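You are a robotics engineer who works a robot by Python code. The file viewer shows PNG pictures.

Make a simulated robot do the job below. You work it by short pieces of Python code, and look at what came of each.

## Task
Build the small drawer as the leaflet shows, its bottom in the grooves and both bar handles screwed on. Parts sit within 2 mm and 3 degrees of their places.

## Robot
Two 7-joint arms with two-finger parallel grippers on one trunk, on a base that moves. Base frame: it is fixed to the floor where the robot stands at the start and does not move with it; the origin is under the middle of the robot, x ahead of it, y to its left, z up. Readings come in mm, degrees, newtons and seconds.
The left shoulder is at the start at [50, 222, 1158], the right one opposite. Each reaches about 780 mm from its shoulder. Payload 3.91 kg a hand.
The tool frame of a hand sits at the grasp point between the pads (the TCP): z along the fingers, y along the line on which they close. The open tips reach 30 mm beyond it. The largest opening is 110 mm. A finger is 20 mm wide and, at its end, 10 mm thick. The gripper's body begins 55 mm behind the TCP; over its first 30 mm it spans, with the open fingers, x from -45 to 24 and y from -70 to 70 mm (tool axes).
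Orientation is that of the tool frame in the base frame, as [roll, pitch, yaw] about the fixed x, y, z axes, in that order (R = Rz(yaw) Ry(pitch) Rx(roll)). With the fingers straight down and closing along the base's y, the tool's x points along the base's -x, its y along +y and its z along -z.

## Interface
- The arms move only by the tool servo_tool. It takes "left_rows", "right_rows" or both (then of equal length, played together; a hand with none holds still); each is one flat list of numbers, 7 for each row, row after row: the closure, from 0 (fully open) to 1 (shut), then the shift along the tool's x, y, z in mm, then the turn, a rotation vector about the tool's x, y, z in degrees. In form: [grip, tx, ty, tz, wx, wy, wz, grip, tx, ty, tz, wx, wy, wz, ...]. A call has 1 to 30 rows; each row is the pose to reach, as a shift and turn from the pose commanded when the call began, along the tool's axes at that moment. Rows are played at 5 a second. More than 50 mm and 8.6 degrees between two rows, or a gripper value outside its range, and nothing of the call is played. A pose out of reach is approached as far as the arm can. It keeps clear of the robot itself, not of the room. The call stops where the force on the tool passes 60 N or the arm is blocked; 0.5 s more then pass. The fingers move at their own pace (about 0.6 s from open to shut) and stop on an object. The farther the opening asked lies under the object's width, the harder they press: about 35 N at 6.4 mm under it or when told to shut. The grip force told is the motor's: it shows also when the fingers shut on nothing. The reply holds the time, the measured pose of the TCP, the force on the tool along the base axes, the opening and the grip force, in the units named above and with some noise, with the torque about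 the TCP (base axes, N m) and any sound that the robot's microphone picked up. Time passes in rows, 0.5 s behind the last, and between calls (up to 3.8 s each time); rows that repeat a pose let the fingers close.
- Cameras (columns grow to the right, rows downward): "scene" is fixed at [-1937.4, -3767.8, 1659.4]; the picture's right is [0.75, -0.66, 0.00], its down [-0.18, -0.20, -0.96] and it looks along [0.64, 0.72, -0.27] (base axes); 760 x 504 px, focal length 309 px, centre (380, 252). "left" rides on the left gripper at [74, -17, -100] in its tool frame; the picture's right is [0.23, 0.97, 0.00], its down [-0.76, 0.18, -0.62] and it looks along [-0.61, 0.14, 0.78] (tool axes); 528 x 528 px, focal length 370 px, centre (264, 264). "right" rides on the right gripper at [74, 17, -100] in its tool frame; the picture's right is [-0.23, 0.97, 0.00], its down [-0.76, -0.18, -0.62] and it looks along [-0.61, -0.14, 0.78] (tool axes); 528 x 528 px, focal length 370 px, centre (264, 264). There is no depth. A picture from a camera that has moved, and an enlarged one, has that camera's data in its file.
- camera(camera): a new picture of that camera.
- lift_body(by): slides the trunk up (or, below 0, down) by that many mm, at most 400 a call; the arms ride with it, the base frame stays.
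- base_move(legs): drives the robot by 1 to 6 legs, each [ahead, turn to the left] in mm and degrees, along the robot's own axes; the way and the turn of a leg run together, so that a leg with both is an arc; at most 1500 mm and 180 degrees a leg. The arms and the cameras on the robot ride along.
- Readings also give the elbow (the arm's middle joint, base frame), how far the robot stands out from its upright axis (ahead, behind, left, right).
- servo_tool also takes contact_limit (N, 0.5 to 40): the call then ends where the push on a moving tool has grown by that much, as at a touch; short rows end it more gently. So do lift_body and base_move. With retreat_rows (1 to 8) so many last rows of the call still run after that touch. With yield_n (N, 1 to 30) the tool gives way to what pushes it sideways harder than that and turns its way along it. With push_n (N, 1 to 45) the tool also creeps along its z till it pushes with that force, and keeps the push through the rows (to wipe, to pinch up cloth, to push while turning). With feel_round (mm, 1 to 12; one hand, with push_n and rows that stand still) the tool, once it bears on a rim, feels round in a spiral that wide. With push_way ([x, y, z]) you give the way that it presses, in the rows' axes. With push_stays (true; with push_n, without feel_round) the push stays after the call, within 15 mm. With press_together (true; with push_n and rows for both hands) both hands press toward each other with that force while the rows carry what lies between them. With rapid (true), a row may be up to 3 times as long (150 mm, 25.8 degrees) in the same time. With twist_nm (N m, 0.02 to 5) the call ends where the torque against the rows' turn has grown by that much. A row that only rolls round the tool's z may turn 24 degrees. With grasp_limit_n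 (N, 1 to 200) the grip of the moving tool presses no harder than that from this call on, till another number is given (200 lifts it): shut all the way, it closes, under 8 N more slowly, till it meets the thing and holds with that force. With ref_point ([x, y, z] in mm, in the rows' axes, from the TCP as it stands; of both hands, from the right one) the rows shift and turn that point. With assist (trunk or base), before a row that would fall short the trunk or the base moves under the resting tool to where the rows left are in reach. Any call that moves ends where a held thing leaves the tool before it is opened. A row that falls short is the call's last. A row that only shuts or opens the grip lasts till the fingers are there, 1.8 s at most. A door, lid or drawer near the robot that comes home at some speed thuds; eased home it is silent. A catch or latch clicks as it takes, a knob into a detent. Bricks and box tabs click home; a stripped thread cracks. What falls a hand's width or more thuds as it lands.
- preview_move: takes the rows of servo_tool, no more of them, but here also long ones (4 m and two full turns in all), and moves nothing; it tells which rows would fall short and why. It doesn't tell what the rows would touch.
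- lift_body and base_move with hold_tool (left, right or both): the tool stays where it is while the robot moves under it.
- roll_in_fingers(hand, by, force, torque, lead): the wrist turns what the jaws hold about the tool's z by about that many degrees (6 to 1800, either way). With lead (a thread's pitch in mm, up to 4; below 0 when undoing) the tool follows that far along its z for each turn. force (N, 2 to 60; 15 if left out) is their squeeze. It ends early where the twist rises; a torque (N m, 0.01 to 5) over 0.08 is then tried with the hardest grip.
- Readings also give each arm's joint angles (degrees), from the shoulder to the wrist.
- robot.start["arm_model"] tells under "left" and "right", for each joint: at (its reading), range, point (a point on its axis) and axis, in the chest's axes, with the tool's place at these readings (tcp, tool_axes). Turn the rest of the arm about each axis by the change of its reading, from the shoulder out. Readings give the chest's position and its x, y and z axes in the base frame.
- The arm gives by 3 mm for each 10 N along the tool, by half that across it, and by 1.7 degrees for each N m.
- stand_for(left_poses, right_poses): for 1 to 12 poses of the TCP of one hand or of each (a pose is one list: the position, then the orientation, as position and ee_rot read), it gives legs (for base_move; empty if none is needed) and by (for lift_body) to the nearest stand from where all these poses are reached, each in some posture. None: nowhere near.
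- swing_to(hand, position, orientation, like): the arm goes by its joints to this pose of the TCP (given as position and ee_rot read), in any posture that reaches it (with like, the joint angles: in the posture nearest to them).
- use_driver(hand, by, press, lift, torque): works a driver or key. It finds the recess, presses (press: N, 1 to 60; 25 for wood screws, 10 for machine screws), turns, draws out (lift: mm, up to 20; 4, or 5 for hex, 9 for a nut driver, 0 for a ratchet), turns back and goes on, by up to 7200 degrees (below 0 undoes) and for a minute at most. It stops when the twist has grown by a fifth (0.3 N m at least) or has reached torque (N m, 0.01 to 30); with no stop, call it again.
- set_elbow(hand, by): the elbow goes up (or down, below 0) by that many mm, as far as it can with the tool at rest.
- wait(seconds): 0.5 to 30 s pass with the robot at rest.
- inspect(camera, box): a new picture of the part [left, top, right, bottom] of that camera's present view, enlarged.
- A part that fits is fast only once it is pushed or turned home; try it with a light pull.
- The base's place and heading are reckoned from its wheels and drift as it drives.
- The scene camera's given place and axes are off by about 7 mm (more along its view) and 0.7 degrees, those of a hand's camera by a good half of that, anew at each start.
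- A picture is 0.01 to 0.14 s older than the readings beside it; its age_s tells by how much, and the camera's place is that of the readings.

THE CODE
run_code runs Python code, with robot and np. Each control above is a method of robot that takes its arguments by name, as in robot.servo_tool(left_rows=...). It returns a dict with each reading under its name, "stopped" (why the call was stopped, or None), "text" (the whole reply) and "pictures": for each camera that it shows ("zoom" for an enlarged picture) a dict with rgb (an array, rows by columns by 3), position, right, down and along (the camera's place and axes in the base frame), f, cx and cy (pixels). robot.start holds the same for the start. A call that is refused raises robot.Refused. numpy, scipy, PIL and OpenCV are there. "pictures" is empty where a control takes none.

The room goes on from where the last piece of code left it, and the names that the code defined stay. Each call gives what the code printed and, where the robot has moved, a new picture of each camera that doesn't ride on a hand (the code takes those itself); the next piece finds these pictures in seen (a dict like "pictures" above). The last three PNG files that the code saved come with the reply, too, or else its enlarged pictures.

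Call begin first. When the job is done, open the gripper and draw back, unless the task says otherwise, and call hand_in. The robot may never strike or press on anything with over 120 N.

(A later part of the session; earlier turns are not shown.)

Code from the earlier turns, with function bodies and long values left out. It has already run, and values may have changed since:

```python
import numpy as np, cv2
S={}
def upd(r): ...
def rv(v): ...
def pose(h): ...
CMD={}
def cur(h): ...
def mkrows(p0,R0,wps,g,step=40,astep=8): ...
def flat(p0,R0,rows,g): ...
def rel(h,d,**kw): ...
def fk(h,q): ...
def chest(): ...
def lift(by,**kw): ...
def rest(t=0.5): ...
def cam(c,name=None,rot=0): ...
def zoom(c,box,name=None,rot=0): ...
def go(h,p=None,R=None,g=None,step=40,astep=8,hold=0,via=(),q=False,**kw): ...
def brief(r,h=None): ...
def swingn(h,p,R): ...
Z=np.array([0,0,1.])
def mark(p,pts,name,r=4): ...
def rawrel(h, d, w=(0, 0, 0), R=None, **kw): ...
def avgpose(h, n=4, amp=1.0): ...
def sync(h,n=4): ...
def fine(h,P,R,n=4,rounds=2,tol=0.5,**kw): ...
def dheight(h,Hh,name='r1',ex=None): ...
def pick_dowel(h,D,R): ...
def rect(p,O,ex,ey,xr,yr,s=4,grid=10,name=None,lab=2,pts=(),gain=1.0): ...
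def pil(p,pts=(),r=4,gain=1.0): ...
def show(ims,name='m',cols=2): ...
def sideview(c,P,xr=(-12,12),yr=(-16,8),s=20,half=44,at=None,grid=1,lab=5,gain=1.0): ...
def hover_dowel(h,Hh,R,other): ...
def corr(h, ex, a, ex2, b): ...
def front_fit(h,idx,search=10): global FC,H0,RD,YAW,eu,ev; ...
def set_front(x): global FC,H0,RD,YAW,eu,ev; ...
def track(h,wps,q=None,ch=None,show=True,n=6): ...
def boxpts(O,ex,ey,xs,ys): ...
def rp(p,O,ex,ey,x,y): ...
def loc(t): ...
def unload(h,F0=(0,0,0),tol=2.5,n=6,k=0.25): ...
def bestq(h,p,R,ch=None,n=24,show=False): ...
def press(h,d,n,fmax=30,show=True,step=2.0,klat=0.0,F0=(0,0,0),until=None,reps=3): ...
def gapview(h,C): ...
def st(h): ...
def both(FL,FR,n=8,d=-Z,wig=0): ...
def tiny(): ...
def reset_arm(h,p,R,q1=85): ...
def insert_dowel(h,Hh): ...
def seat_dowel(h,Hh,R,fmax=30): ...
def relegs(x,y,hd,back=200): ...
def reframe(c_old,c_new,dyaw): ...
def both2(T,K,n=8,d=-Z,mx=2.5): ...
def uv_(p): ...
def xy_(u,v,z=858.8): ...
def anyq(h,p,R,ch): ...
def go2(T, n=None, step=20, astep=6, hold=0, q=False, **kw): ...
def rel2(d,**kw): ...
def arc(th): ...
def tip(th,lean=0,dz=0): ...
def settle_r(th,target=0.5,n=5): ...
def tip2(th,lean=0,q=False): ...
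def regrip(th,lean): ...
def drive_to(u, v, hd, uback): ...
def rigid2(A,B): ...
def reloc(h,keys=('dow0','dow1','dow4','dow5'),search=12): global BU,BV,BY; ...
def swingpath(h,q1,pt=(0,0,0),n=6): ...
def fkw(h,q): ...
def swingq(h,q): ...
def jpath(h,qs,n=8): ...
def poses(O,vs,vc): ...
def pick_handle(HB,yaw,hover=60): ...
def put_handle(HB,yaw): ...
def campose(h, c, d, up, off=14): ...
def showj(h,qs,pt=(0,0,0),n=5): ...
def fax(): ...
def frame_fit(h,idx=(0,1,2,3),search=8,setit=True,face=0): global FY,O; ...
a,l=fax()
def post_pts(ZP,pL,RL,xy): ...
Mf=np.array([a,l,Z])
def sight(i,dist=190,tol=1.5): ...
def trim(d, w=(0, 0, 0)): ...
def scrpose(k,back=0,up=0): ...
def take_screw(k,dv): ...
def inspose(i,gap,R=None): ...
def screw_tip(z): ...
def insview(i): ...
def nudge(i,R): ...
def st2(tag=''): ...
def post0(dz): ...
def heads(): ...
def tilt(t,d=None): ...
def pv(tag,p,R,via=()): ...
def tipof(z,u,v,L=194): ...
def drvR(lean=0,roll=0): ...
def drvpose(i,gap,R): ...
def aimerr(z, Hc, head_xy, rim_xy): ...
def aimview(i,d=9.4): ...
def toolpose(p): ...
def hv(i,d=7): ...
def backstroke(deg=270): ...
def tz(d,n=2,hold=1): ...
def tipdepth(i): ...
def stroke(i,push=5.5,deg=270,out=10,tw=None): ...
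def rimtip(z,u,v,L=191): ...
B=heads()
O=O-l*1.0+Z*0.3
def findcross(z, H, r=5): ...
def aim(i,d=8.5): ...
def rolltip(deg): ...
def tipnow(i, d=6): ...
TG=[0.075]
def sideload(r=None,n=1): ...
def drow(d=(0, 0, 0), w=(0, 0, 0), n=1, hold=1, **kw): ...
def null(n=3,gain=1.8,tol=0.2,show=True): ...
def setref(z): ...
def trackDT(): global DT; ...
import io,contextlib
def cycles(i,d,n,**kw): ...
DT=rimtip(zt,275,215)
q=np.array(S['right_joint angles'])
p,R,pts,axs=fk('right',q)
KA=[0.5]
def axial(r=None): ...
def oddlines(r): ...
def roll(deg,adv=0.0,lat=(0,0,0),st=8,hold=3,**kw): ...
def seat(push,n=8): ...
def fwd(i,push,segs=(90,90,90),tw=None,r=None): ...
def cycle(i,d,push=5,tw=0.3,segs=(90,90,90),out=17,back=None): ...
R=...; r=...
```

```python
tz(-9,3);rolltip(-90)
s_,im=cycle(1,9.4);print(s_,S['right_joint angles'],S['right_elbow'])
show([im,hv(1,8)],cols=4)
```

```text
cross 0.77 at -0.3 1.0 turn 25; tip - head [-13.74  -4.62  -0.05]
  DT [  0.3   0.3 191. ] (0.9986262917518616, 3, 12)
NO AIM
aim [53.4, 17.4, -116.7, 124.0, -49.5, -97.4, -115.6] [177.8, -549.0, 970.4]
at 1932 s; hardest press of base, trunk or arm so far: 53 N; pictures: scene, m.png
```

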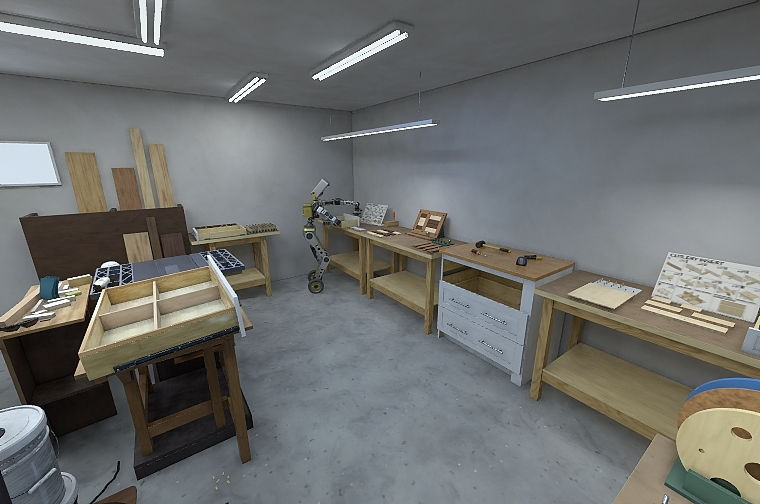

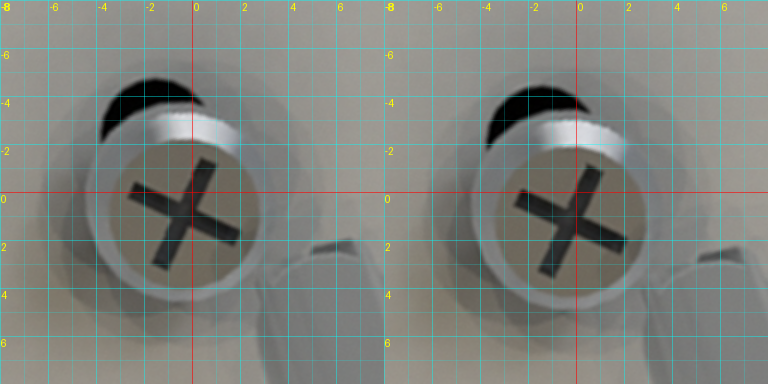

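```python
zt=tipnow(0);setref(zt)
rel('right',l*4.0-a*3,q=True,hold=1)
def seat(push,n=12):
    for k in range(n):
        r=tz(0,1,2) if k==0 else r
        f=axial(r)
        if abs(f-push)<0.8: break
        r=tz(float(np.clip((push-f)*KA[0],-2,2.0)),1,3)
        if oddlines(r): print(oddlines(r));break
    return r
s_,im=cycle(1,12.5);print(s_,S['right_joint angles'],S['right_elbow'])
show([im,hv(1,8),zt],cols=4)
```

```text
cross 0.73 at 0.0 0.1 turn 25; tip - head [-13.81  -1.2   -0.11]
  DT [  0.3   0.3 191. ] (0.9995837211608887, 0, 0)
SIDE [-0.09 -0.73 -0.87]
side [53.9, 16.0, -114.2, 121.5, -46.8, -95.3, -115.5] [180.2, -541.9, 974.3]
at 1942 s; hardest press of base, trunk or arm so far: 53 N; pictures: scene, m.png
```

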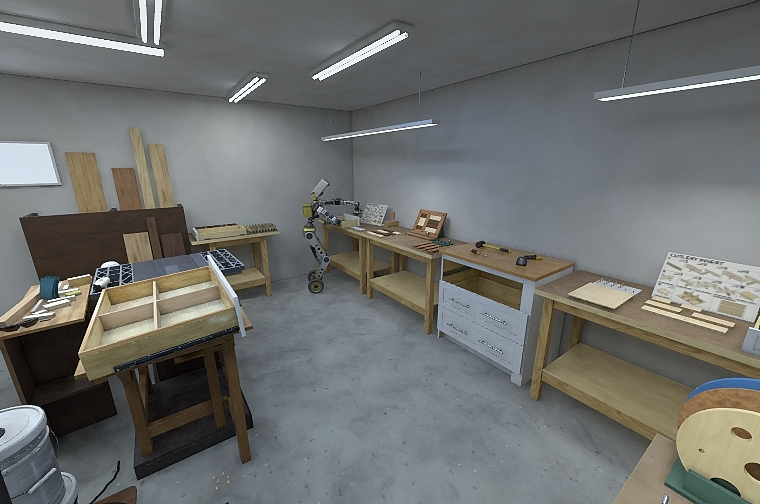

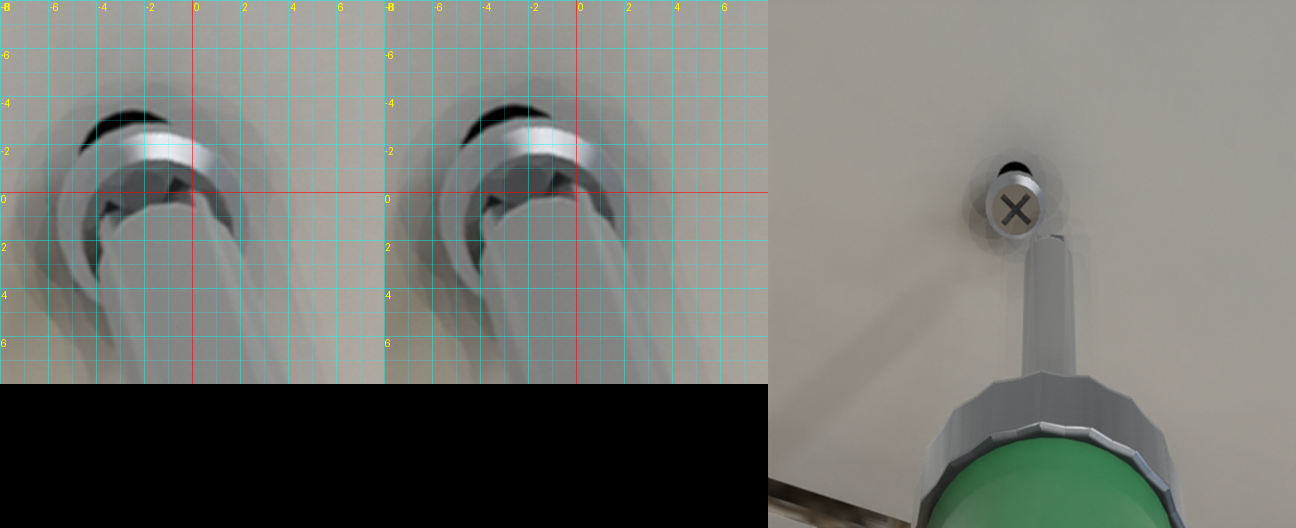

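```python
DT=rimtip(zt,281,237);print(DT);setref(zt)
null(3,gain=1.0);r=seat(5)
r=fwd(1,5,tw=0.3,r=r);print(S['right_joint angles'],S['right_elbow'])
if not (r['stopped'] or r['odd']):
    null(1,gain=1.0);tz(-17,4);backstroke(270)
    e,im,q_,th=aim(1,9);show([im]);print(S['right_joint angles'],S['right_elbow'])
```

```text
[  0.81   0.35 191.  ]
     side [-0.01 -1.   -0.7 ] twist -0.02
     side [-0.   -0.42 -0.26] twist -0.01
     side [ 0.   -0.16 -0.08] twist -0.01
roll   90 q7  -37 tcp a -195.0 F [-4.2  0.6 -1. ] T [-0.04  0.08  0.03] L [ 2.6  0.8 -0.4] [ 0.01 -0.01  0.12] 
roll   90 q7   45 tcp a -195.1 F [-2.9  0.1 -1.1] T [0.03 0.12 0.04] L [ 2.8  0.4 -0.2] [ 0.01 -0.07  0.13] 
roll   90 q7  129 tcp a -194.1 F [-7.  -0.2 -1. ] T [-0.    0.13 -0.03] L [ 4.5 -1.  -0.6] [ 0.01 -0.07  0.09] 
[7.4, 18.8, -71.1, 121.6, -65.4, -55.7, 128.6] [11.1, -467.1, 867.5]
     side [ 0.   -0.21 -0.35] twist 0.00
cross 0.74 at -0.3 -0.4 turn 25; tip - head [-10.16  -1.66  -0.85]
[54.0, 16.1, -116.8, 123.1, -48.2, -97.9, -115.3] [181.9, -543.8, 973.7]
at 1966 s; hardest press of base, trunk or arm so far: 53 N; pictures: scene, m.png
```

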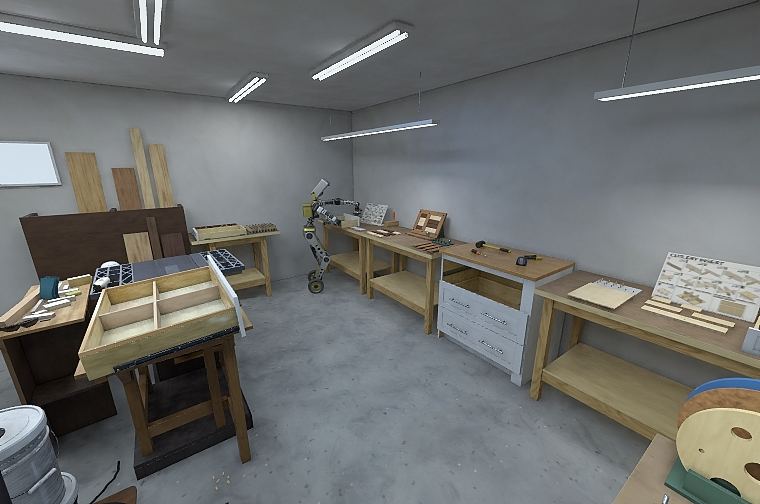

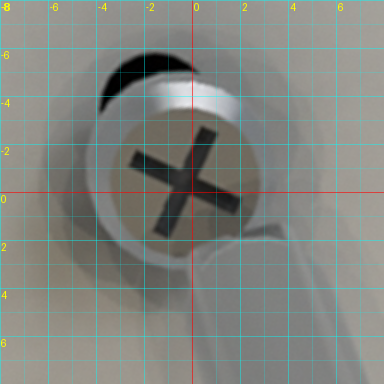

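```python
BIAS=np.array([0,-0.7,-0.5])
def cycle(i,d,push=5,tw=0.3,segs=(90,90,90),out=17,back=None):
    global BIAS
    m=trackDT();e,im,q_,th=aim(i,d);print('  DT',DT.round(1),m)
    if q_<0.35 or np.hypot(e[1],e[2])>3.2: print('NO AIM');return 'aim',im
    drow((BIAS[1]-e[1])*l+(BIAS[2]-e[2])*Z+a*(-e[0]-0.5),n=3)
    r=seat(push);F,t_=sideload(r,1)
    if np.linalg.norm(F)>1.3: print('SIDE',F);return 'side',hv(i)
    BIAS=BIAS+0.4*(Mf@F)*[0,1,1]
    r=fwd(i,push,segs,tw,r)
    if r['stopped'] or r['odd']: return 'stop',im
    null(1,gain=1.0,show=False)
    tz(-out,4);backstroke(back or sum(segs));return None,im
s_,ims=cycles(1,9.2,4)
print(s_,BIAS);show(ims+[hv(1,7)],cols=5)
```

```text
0 cross 0.75 at -0.3 -0.4 turn 25; tip - head [-9.97 -1.69 -1.26] | -195.9 -195.6 -195.4 | twist -0.02 0. 0.01 
1 cross 0.74 at -1.2 0.8 turn 25; tip - head [-11.08  -1.14  -0.72] | -194.8 -193.6 -194.7 | twist -0. 0.01 -0.01 
2 cross 0.70 at -1.5 -0.3 turn 25; tip - head [-10.31   1.08  -0.88] | -193.3 -193.8 -193.5 | twist -0.02 -0. -0.01 
3 cross 0.76 at -0.0 1.7 turn 25; tip - head [-10.08  -4.29 -12.71] |  | twist  ['NO AIM']
  DT [-12.4  -1.8 191. ] (0.8458771705627441, 3, 53)
NO AIM

aim [ 0.   -0.69 -1.11]
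at 2046 s; hardest press of base, trunk or arm so far: 53 N; pictures: scene, m.png
```

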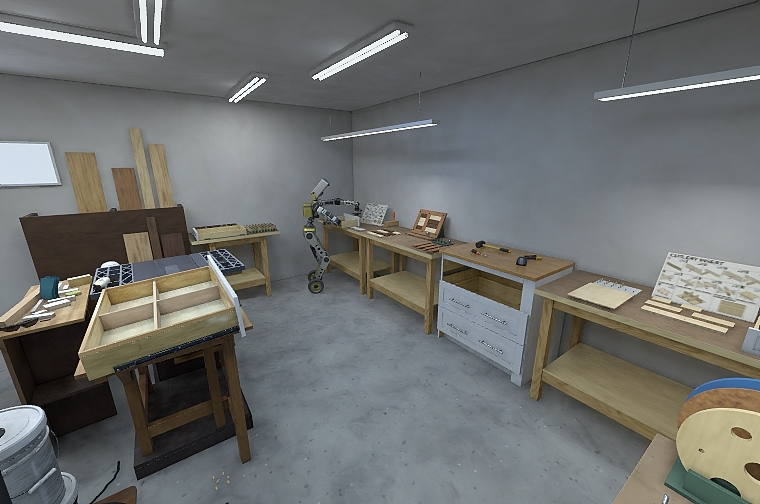

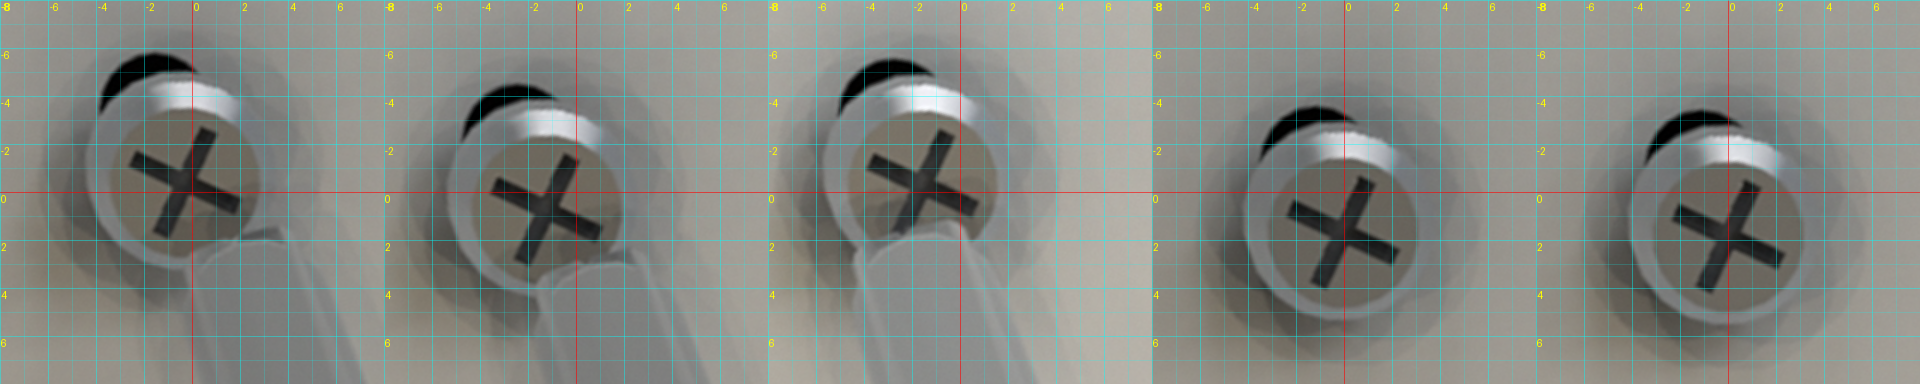

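```python
r=rest(1);brief(r,'right');zt=tipnow(0);zn3=zoom('right',[200,170,330,300]);show([zt,zn3,cam('right')],cols=3)
```

```text
R [379.7, -278.0, 924.1] [89.8, -58.1, 83.6] F [-0.4, 0.0, -0.2] T [0.01, 0.06, 0.01] w 26.9 g 28.5
at 2047 s; hardest press of base, trunk or arm so far: 53 N; pictures: scene, m.png
```

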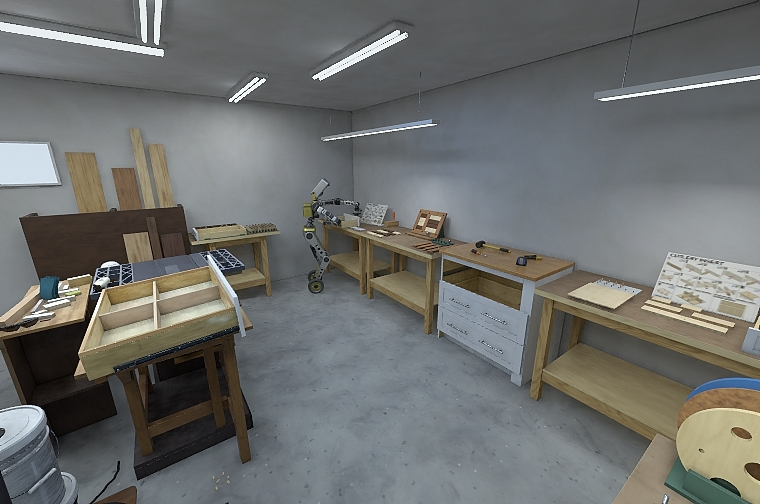

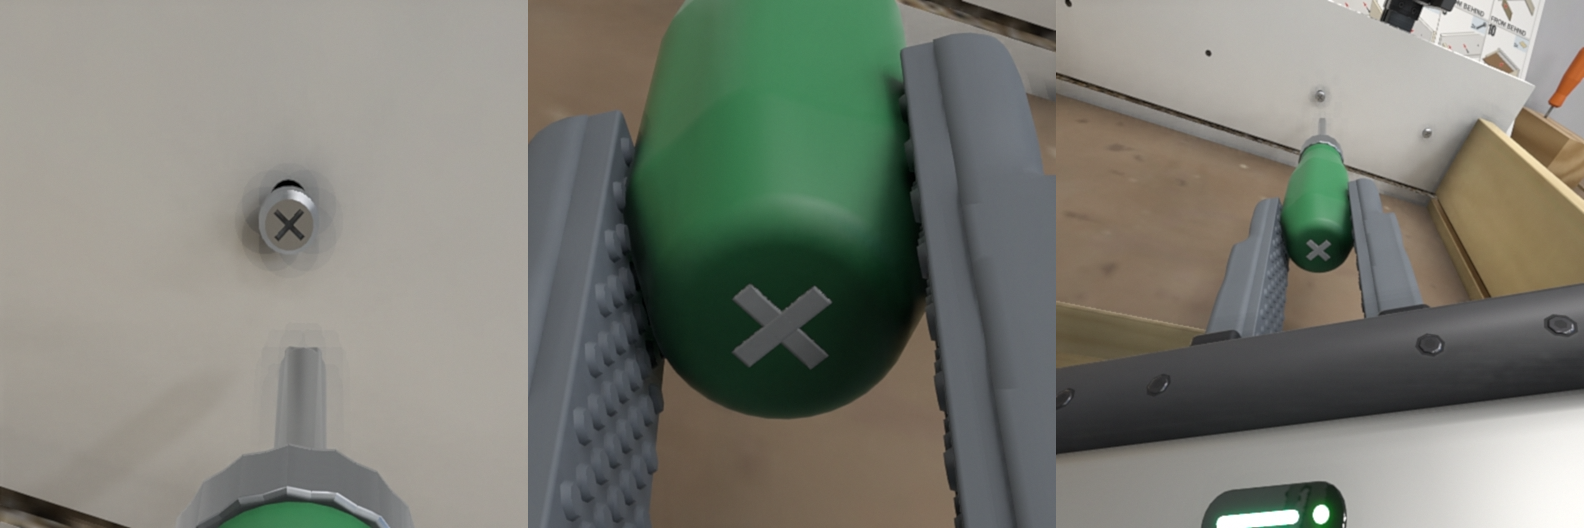

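```python
DT=rimtip(zt,301,349);print(DT)
e,im,q_,th=aim(1,7.5);rel('right',-e[1]*l-e[2]*Z-a*3,q=True,hold=1,step=5)
e,im,q_,th=aim(1,7.5)
drow((BIAS[1]-e[1])*l+(BIAS[2]-e[2])*Z+a*(-e[0]-0.5),n=3)
r=seat(4);null(2,gain=1.0);print(tipdepth(1))
show([im,hv(1,6),tipnow(0)],cols=3)
```

```text
[-12.76  -0.31 191.  ]
cross 0.76 at -0.1 1.8 turn 25; tip - head [-10.3   -5.7  -12.21]
cross 0.75 at -0.8 1.0 turn 25; tip - head [-14.01   0.28   0.59]
     side [-0.    0.58  0.92] twist 0.00
     side [-0.    0.26  1.22] twist -0.02
[-2.64  2.36 -1.  ]
at 2057 s; hardest press of base, trunk or arm so far: 53 N; pictures: scene, m.png
```

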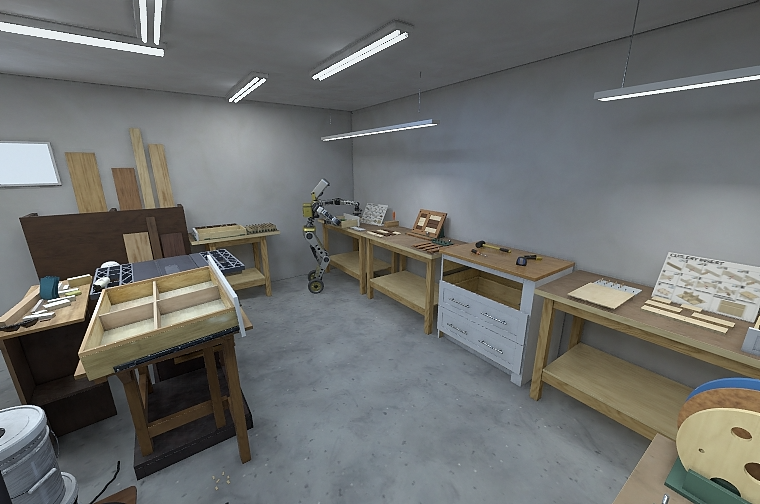

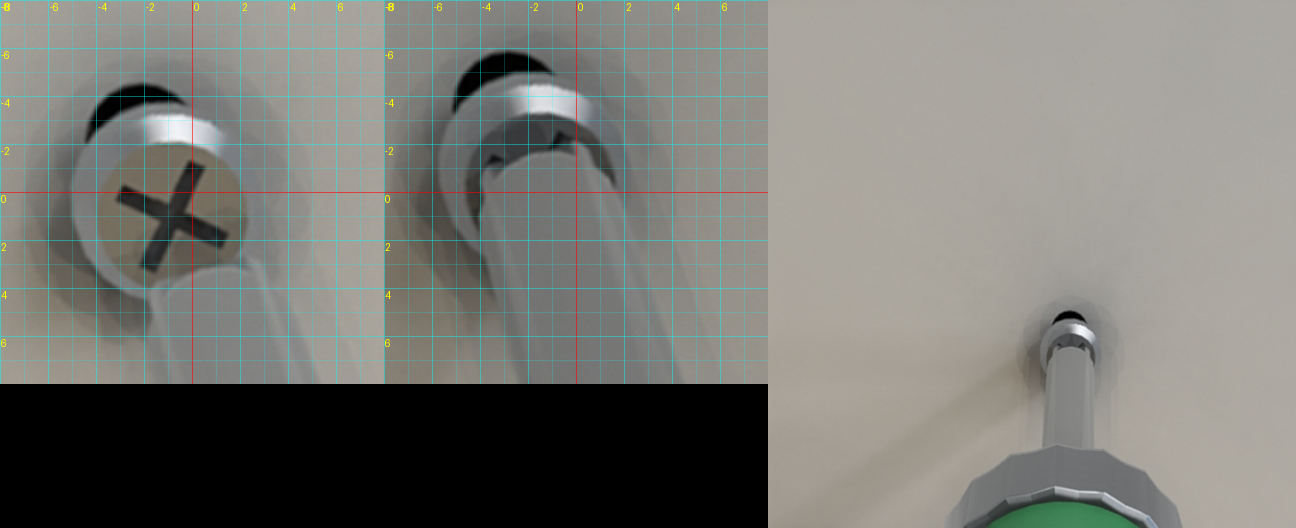

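```python
def sideload(r=None,n=1):
    rs=([r] if r else [])+[rest(0.5) for k in range(n)]
    R=pose('right')[1];zt=R[:,2];T=np.mean([x['right_torque'] for x in rs],0)-TG[0]*np.cross(Z,zt)
    f=axial(rs[-1]);T=T-np.cross(R@DT/1000,-zt*f)
    return np.cross(T,zt)/(DT[2]/1000),T@zt
null(4,gain=1.0);print(axial(),tipdepth(1))
for k in range(5):
    R=pose('right')[1];r=drow(-R[:,0]*3.0,n=2,hold=2);F,tw=sideload(r,0);print((R.T@F).round(2),round(axial(r),1))
zt=tipnow(0);show([zt,hv(1,6)])
```

```text
side [0.   0.02 0.54] twist 0.01
     side [0.   0.14 0.24] twist -0.02
     side [0.   0.13 0.18] twist 0.02
     side [0.   0.08 0.07] twist 0.00
5.059563026992244 [-2.7   0.39 -2.64]
[ 1.29 -0.28 -0.01] 3.9
[ 2.51 -0.08 -0.03] 4.2
[ 3.01  0.   -0.01] 5.2
[ 2.84  0.32 -0.  ] 3.8
[2.98 0.14 0.  ] 4.6
at 2065 s; hardest press of base, trunk or arm so far: 53 N; pictures: scene, m.png
```

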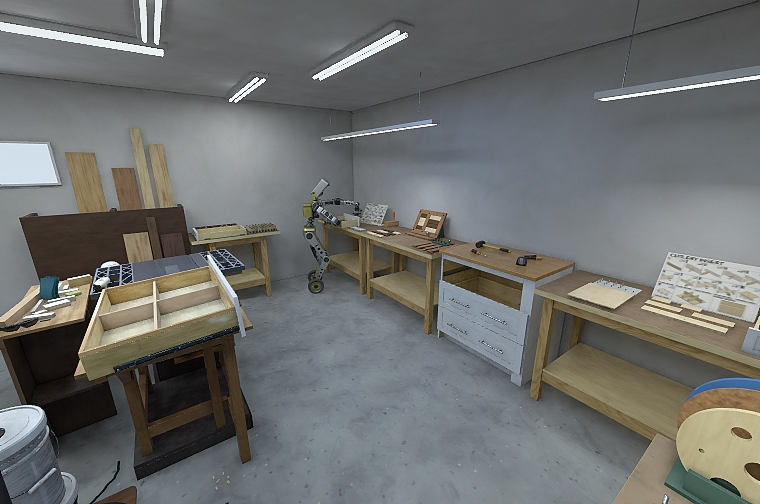

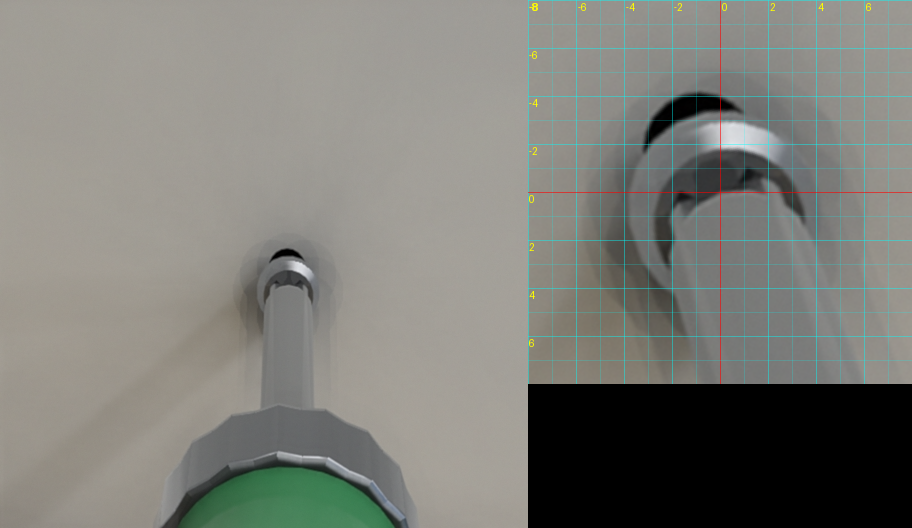

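```python
print(rimtip(zt,288,286))
for k in range(2):
    R=pose('right')[1];r=drow(-R[:,0]*3.3,n=2,hold=2)
DT=np.array([0.,0.3,191])
R=pose('right')[1];drow(R[:,0]*4,n=2);null(4,gain=1.2)
zt=tipnow(0);ims=[zt]
r=upd(robot.servo_tool(right_rows=[1.0,0,0,0,0,0,0]*6,grasp_limit_n=18));brief(r,'right')
r=upd(robot.servo_tool(right_rows=[1.0,0,0,0,0,0,0]*8,grasp_limit_n=200));brief(r,'right')
zt=tipnow(0);show(ims+[zt])
```

```text
[ -4.98  -0.15 191.  ]
     side [0.   0.74 0.77] twist -0.01
     side [0.   0.08 0.36] twist -0.00
     side [0.   0.11 0.37] twist -0.02
     side [-0.   -0.25 -0.01] twist -0.00
R [394.0, -282.8, 922.6] [90.1, -57.7, 83.3] F [-5.3, 0.7, -0.6] T [0.01, 0.03, 0.0] w 26.9 g 17.8
R [393.3, -281.2, 923.0] [90.5, -57.7, 83.0] F [-5.4, 0.4, -0.6] T [0.03, 0.06, 0.02] w 26.5 g 33.5
at 2075 s; hardest press of base, trunk or arm so far: 53 N; pictures: scene, m.png
```

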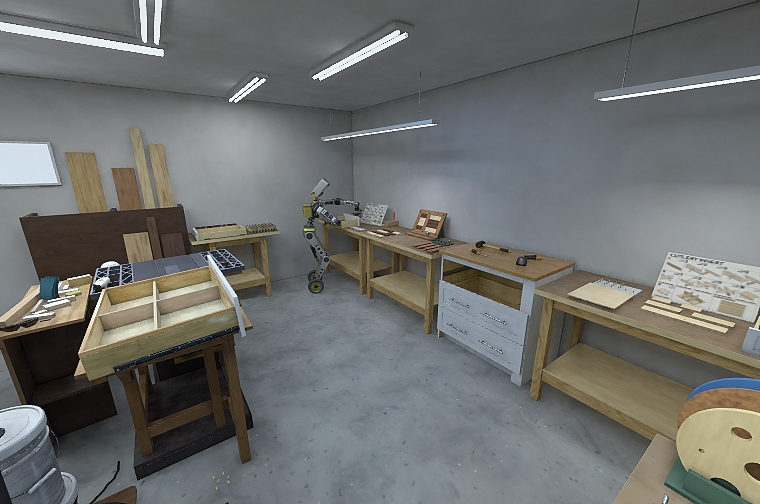

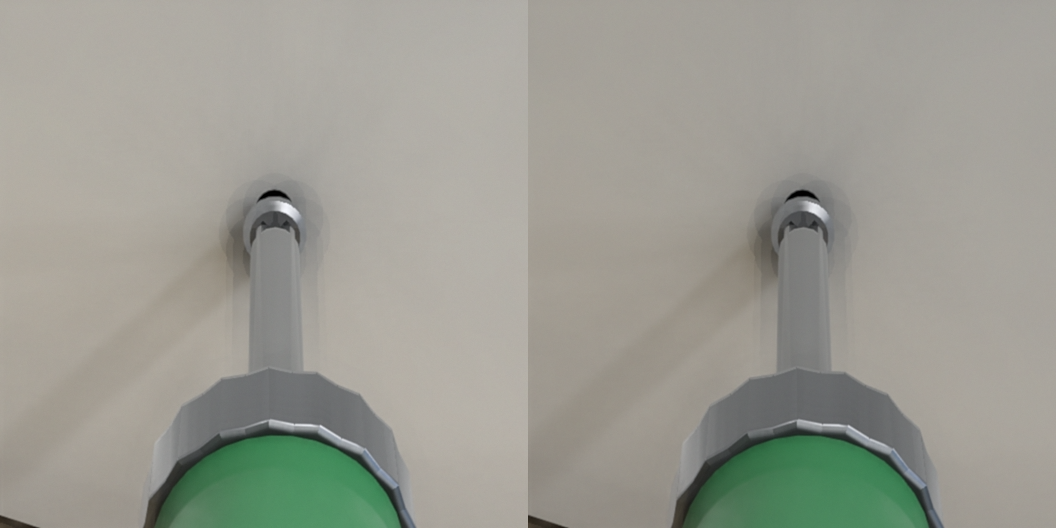

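```python
DT=rimtip(zt,275,228);setref(zt);print(DT)
def chk(tag): m=trackDT();print('   ',tag,DT.round(1),S['right_elbow'],S['right_joint angles'][5:])
r=seat(5)
for k in range(3):
    r=fwd(1,5,(90,),0.3,r);chk('seg')
null(1,gain=1.0);r=tz(-17,4);print(oddlines(r));chk('out')
backstroke(270);rest();chk('back')
e,im,q_,th=aim(1,7);show([im])
```

```text
[  1.99  -0.12 191.  ]
roll   90 q7  -37 tcp a -192.9 F [-3.9  1.2  0.1] T [-0.04  0.03  0.11] L [ 3.4  0.5 -0.4] [-0.01 -0.13  0.03] 
    seg [  2.2  -1.  191. ] [108.8, -529.5, 914.4] [-79.2, -37.4]
roll   90 q7   44 tcp a -193.0 F [-8.6  0.2  0.1] T [ 0.01 -0.06 -0.03] L [ 4.3 -1.  -0.8] [ 0.01 -0.11  0.  ] 
    seg [  2.   -0.4 191. ] [52.1, -495.7, 882.0] [-66.7, 44.2]
roll   90 q7  128 tcp a -192.2 F [-5.1 -1.1 -1.5] T [-0.04  0.19 -0.22] L [3.5 0.3 0.6] [ 0.01 -0.11  0.08] 
    seg [  2.   -0.1 191. ] [9.9, -459.7, 862.8] [-56.4, 127.7]
     side [-0.02 -1.08 -0.66] twist -0.05
[]
    out [  2.   -0.1 191. ] [17.0, -481.4, 871.3] [-61.6, 130.9]
    back [  2.   -0.1 191. ] [184.3, -539.3, 975.2] [-98.2, -114.6]
cross 0.41 at -4.2 4.5 turn 45; tip - head [-9.79 -3.42  4.35]
at 2096 s; hardest press of base, trunk or arm so far: 53 N; pictures: scene, m.png
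```

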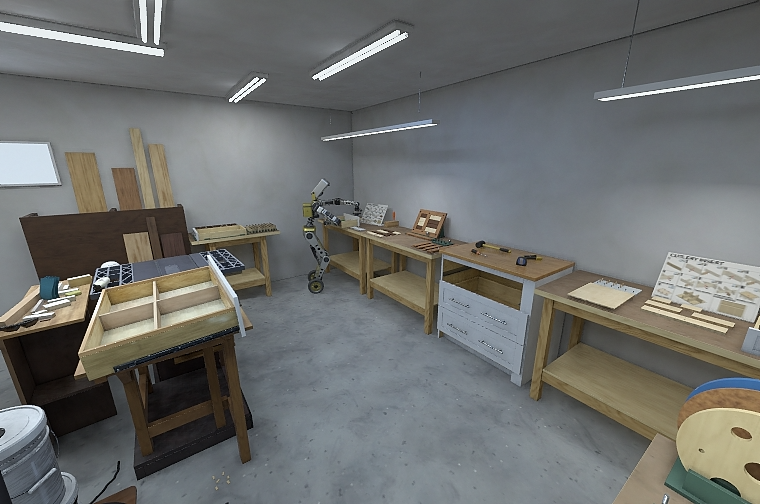

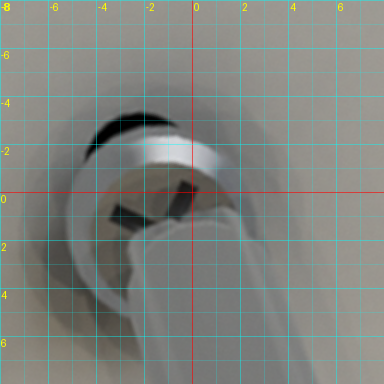

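```python
PB=cur('right')
R=tilt(15);P=O+l*(-90)-a*30+Z*30-R@DT
via=[(cur('right')[0]-a*8-l*10,drvR(0,-16))]
pv('look',P,R,via=via)
go('right',P,R,via=via,q=True,step=20,astep=6)
B=heads();frame_fit('right',idx=(2,3),setit=False);show(B+[cam('right')],cols=3);print(S['right_joint angles'],S['left_force'])
```

```text
look : right hand would fall short: row 2 (row 2: joint 4 at its end (1 is at the shoulder); short by 7.0 mm and 2.0 degrees; the last pose is in reach with the trunk moved by 50.0 mm; with assist the robot looks for a place from which the rows are in reach)
R [366.1, -319.8, 998.0] [174.7, -76.3, -1.2] F [-0.3, 0.6, -0.2] T [-0.01, 0.07, 0.05] w 26.5 g 33.9
   >> right hand out of reach, approached as far as the arm can: row 8 (row 8: joint 4 at its end (1 is at the shoulder); short by 7.0 mm and 2.0 degrees)
Traceback (most recent call last):
  File "code214", line 5, in <module>
    go('right',P,R,via=via,q=True,step=20,astep=6)
    ~~^^^^^^^^^^^^^^^^^^^^^^^^^^^^^^^^^^^^^^^^^^^^
RuntimeError: short
at 2099 s; hardest press of base, trunk or arm so far: 53 N; pictures: scene
```

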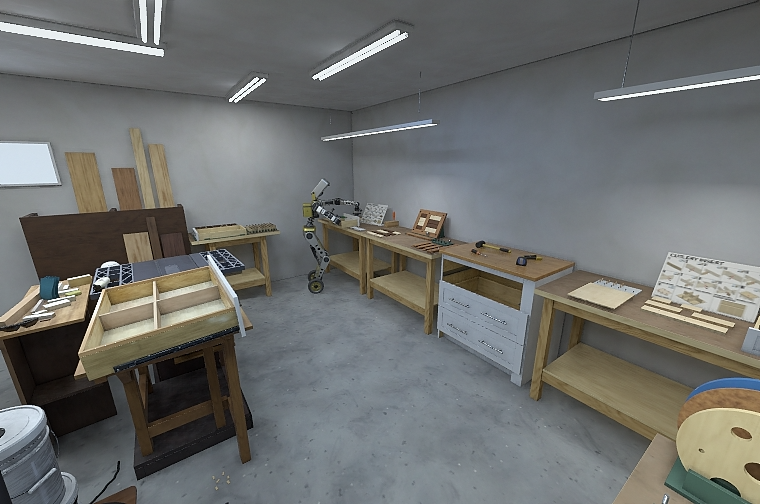

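```python
B=heads();frame_fit('right',idx=(2,3),setit=False);show(B+[cam('right')],cols=3);print(S['right_joint angles'],S['left_force'])
```

```text
frame 2 holes [ 591.65 -258.16  925.35   -5.97] sd [0.24 0.09 0.1  0.05] uv [ 200.5  -241.35] res 0.1
[55.5, 26.0, -96.3, 143.5, -23.3, -97.1, -102.1] [3.4, 0.0, 0.5]
at 2100 s; hardest press of base, trunk or arm so far: 53 N; pictures: scene, m.png
```

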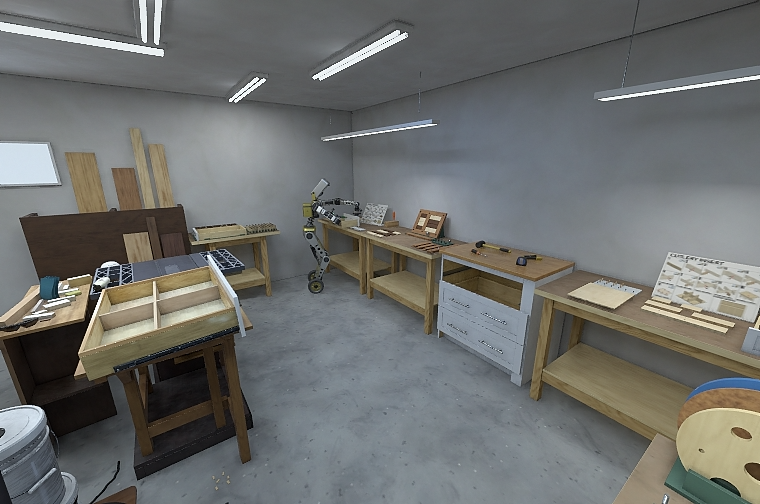

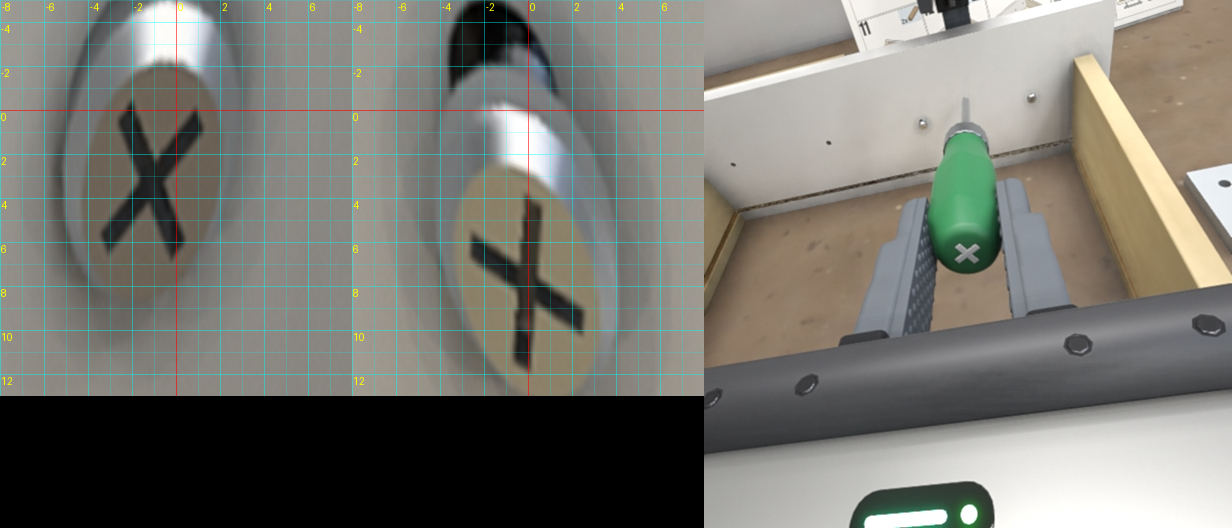

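```python
O=O+a*1.5+l*1.2
go('right',PB[0]-a*4,PB[1],via=[(PB[0]-a*8-l*10,drvR(0,-16))],q=True,step=20,astep=6,hold=1)
s_,ims=cycles(1,7,6,segs=(90,90),out=20)
print(s_,BIAS,DT);show(ims+[hv(1,5)],cols=4)
```

```text
0 cross 0.40 at -1.7 -2.8 turn 65; tip - head [-16.19  -2.2   -1.71] | -196.0 -195.2 | twist -0.01 -0. 
1 cross 0.47 at 0.2 2.1 turn 15; tip - head [-17.69  -0.94   3.09] |  | twist  ['NO AIM']
  DT [  2.   -0.1 191. ] (0.9993260502815247, 0, 0)
NO AIM

aim [ 0.   -0.87 -1.22] [  1.99  -0.12 191.  ]
at 2121 s; hardest press of base, trunk or arm so far: 53 N; pictures: scene, m.png
```

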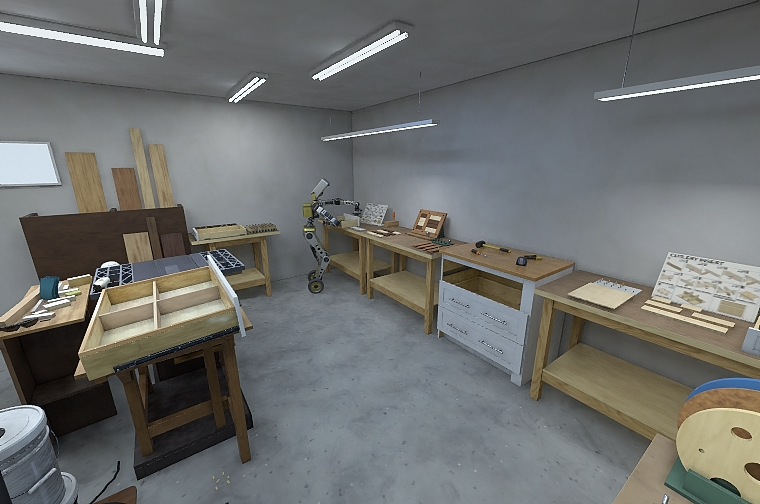

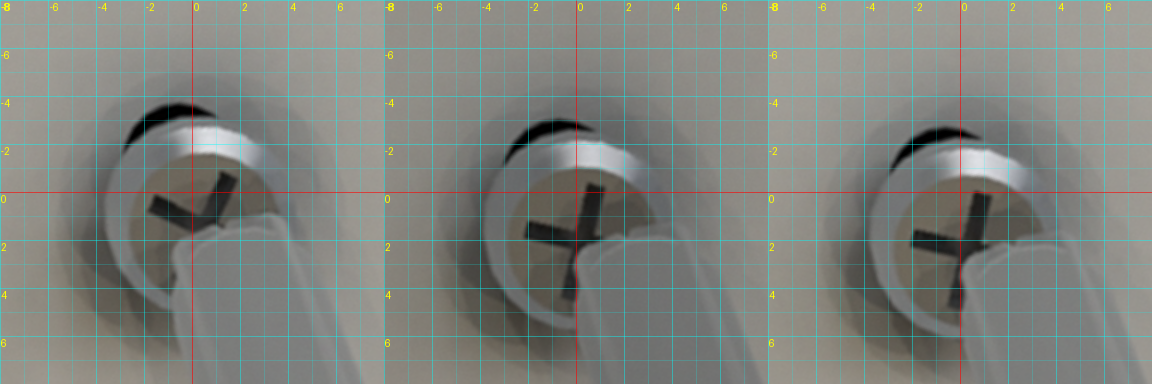

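```python
def aim2(i,d):
    for k in range(3):
        e,im,q_,th=aim(i,d)
        if q_>=0.62: return e,im,q_,th
        drow(-pose('right')[1][:,0]*2.5,n=1,hold=2)
    return e,im,q_,th
def cycle(i,d,push=5,tw=0.3,segs=(90,90),out=19,back=None):
    global BIAS
    m=trackDT();e,im,q_,th=aim2(i,d);print('  DT',DT.round(1),m)
    if q_<0.58 or np.hypot(e[1],e[2])>8: print('NO AIM');return 'aim',im
    drow((BIAS[1]-e[1])*l+(BIAS[2]-e[2])*Z+a*(-e[0]-3),n=3)
    r=seat(push);F,t_=sideload(r,1)
    if np.linalg.norm(F)>1.5: print('SIDE',F);return 'side',hv(i)
    BIAS=BIAS+0.4*(Mf@F)*[0,1,1];im=hv(i,d)
    r=fwd(i,push,segs,tw,r)
    if r['stopped'] or r['odd']: return 'stop',im
    null(1,gain=1.0,show=False)
    tz(-out,4);backstroke(back or sum(segs));drow(-pose('right')[1][:,0]*1.5,n=1,hold=1);return None,im
def cycles(i,d,n,dd=0.35,**kw):
    ims=[]
    for k in range(n):
        buf=io.StringIO()
        with contextlib.redirect_stdout(buf): s_,im=cycle(i,max(3,d-dd*k),**kw)
        L_=buf.getvalue().split('\n');ims.append(im)
        odd=[t for t in L_ if any(w in t for w in ('>>','leant','NO ','SIDE','sound','stopped','crack'))]
        rl=[t for t in L_ if t.startswith('roll')];cr=[t for t in L_ if t.startswith('cross')]
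        print(k,len(cr),cr[-1],'|',' '.join(t.split('tcp a ')[1].split()[0] for t in rl),'| twist',' '.join(t.split(' T [')[1].split()[0] for t in rl),odd or '')
        if s_ or odd: print('\n'.join(L_[1:]));break
    return s_,ims
s_,ims=cycles(1,7,6)
print(s_,BIAS,DT);show(ims+[hv(1,5)],cols=4)
```

```text
0 2 cross 0.75 at 1.0 0.5 turn 15; tip - head [-16.16  -2.49   0.23] | -192.1 -192.3 | twist 0. 0. 
1 1 cross 0.75 at -0.0 0.8 turn 25; tip - head [-12.32  -0.33  -1.33] | -192.1 -192.8 | twist 0. -0.02 
2 1 cross 0.75 at 1.1 1.8 turn 25; tip - head [-12.95  -0.93  -0.96] | -192.6 -192.1 | twist -0.02 0.02 
3 1 cross 0.77 at -0.5 2.0 turn 25; tip - head [-12.69  -1.05  -1.71] |  | twist  ['SIDE [-0.07 -0.5  -1.57]']
  DT [  2.   -0.1 191. ] (0.9993924498558044, 0, 0)
SIDE [-0.07 -0.5  -1.57]

side [ 0.   -0.99 -0.75] [  1.99  -0.12 191.  ]
at 2197 s; hardest press of base, trunk or arm so far: 53 N; pictures: scene, m.png
```

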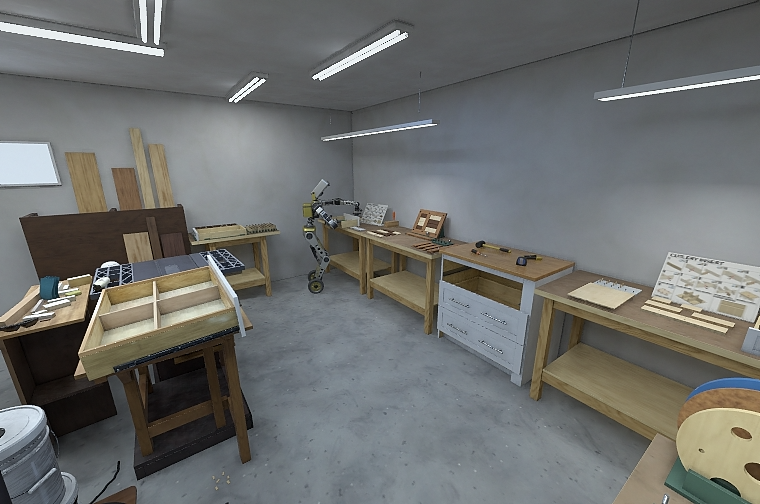

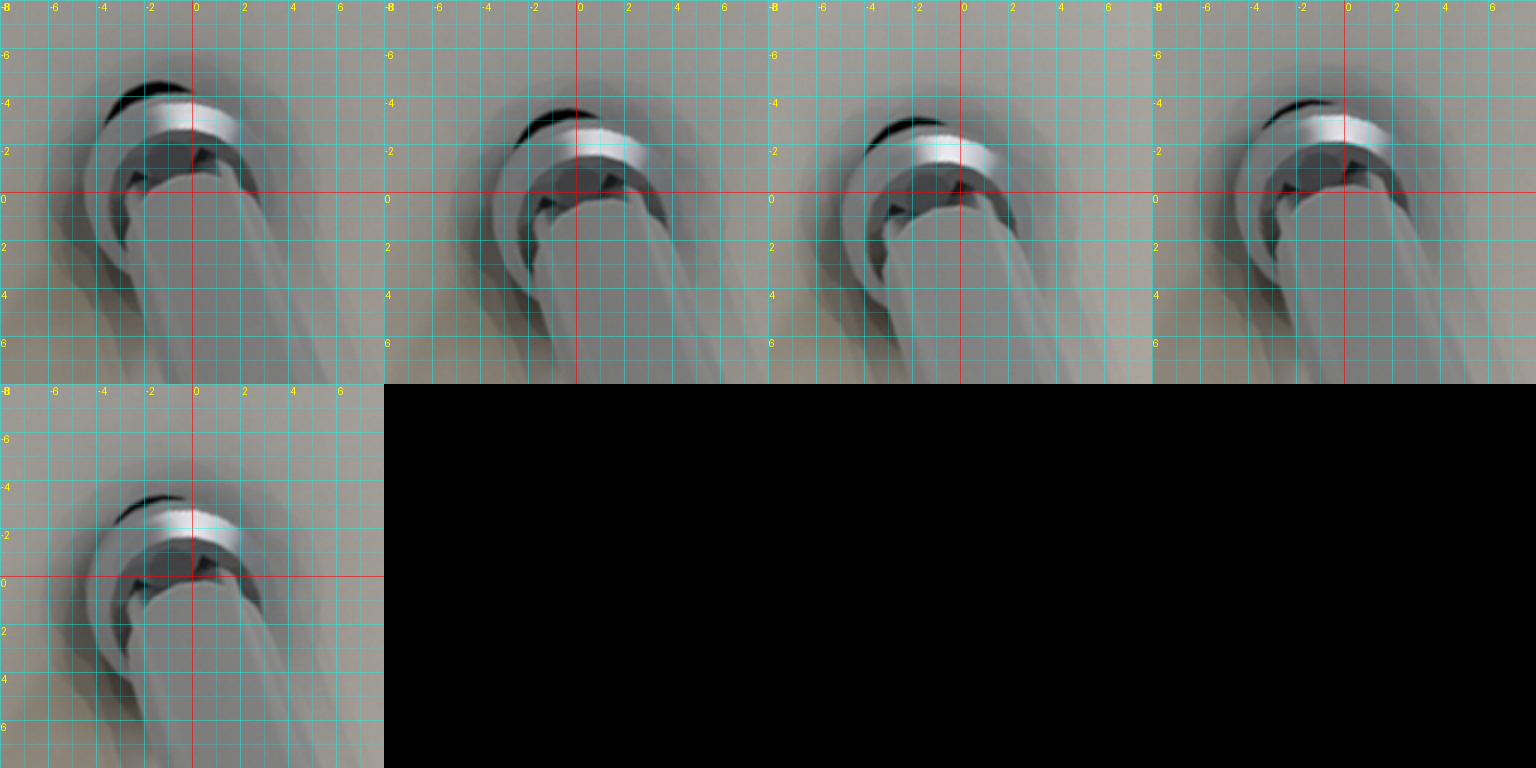

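```python
def finish(i,push=5,tw=0.3,segs=(90,90),out=19,back=None):
    null(3,gain=1.1,tol=0.35);r=seat(push)
    r=fwd(i,push,segs,tw,r)
    if r['stopped'] or r['odd']: return 'stop'
    null(1,gain=1.0,show=False)
    tz(-out,4);backstroke(back or sum(segs));drow(-pose('right')[1][:,0]*1.5,n=1,hold=1)
def cycle(i,d,push=5,**kw):
    global BIAS
    m=trackDT();e,im,q_,th=aim2(i,d);print('  DT',DT.round(1),m)
    if q_<0.58 or np.hypot(e[1],e[2])>8: print('NO AIM');return 'aim',im
    drow((BIAS[1]-e[1])*l+(BIAS[2]-e[2])*Z+a*(-e[0]-3),n=3)
    r=seat(push);F,t_=sideload(r,1)
    if np.linalg.norm(F)>2.5: print('SIDE',F);return 'side',hv(i)
    BIAS=BIAS+0.3*(Mf@F)*[0,1,1];im=hv(i,d)
    return finish(i,push,**kw),im
s_=finish(1);ims=[]
if not s_: s_,ims=cycles(1,5.5,7)
print(s_,BIAS,DT);show(ims+[hv(1,4)],cols=4)
```

```text
side [-0.01 -0.19 -1.5 ] twist 0.00
     side [-0.   -0.58 -0.86] twist -0.01
     side [-0.    0.24 -0.41] twist -0.00
roll   90 q7  -41 tcp a -191.6 F [-4.3 -0.1 -1.3] T [-0.    0.12  0.04] L [ 2.7  0.4 -0.3] [ 0.01 -0.06  0.08] 
roll   90 q7   41 tcp a -191.6 F [-7.   0.3 -0.9] T [-0.01  0.07  0.06] L [ 3.5 -0.1 -0.1] [ 0.02 -0.07  0.02] 
0 1 cross 0.79 at 0.2 1.5 turn 25; tip - head [-11.78  -1.38  -3.46] | -191.5 -191.5 | twist 0. 0. 
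1 1 cross 0.78 at 1.5 0.5 turn 25; tip - head [-13.5   -0.93  -1.52] | -191.1 -190.3 | twist -0.02 -0.03 
2 1 cross 0.76 at -1.5 0.7 turn 25; tip - head [-11.27  -1.77  -0.96] | -192.4 -190.2 | twist -0.01 0. 
3 1 cross 0.75 at -1.2 1.1 turn 25; tip - head [-10.99  -0.95  -0.92] | -190.1 -190.3 | twist 0. -0.02 
4 1 cross 0.80 at -1.2 1.1 turn 25; tip - head [-12.05  -1.61  -3.78] | -190.0 -190.3 | twist -0.03 -0.16 
5 1 cross 0.77 at 1.5 0.6 turn 25; tip - head [-11.75  -0.63  -1.48] | -191.2 -191.3 | twist -0.02 -0.02 
6 1 cross 0.79 at 1.3 1.0 turn 60; tip - head [-13.99  -5.12 -14.55] |  | twist  ['NO AIM']
  DT [-11.1  -2.8 191. ] (0.7886601686477661, 1, 53)
NO AIM

aim [ 0.   -1.03 -0.94] [-11.05  -2.76 191.  ]
at 2364 s; hardest press of base, trunk or arm so far: 53 N; pictures: scene, m.png
```

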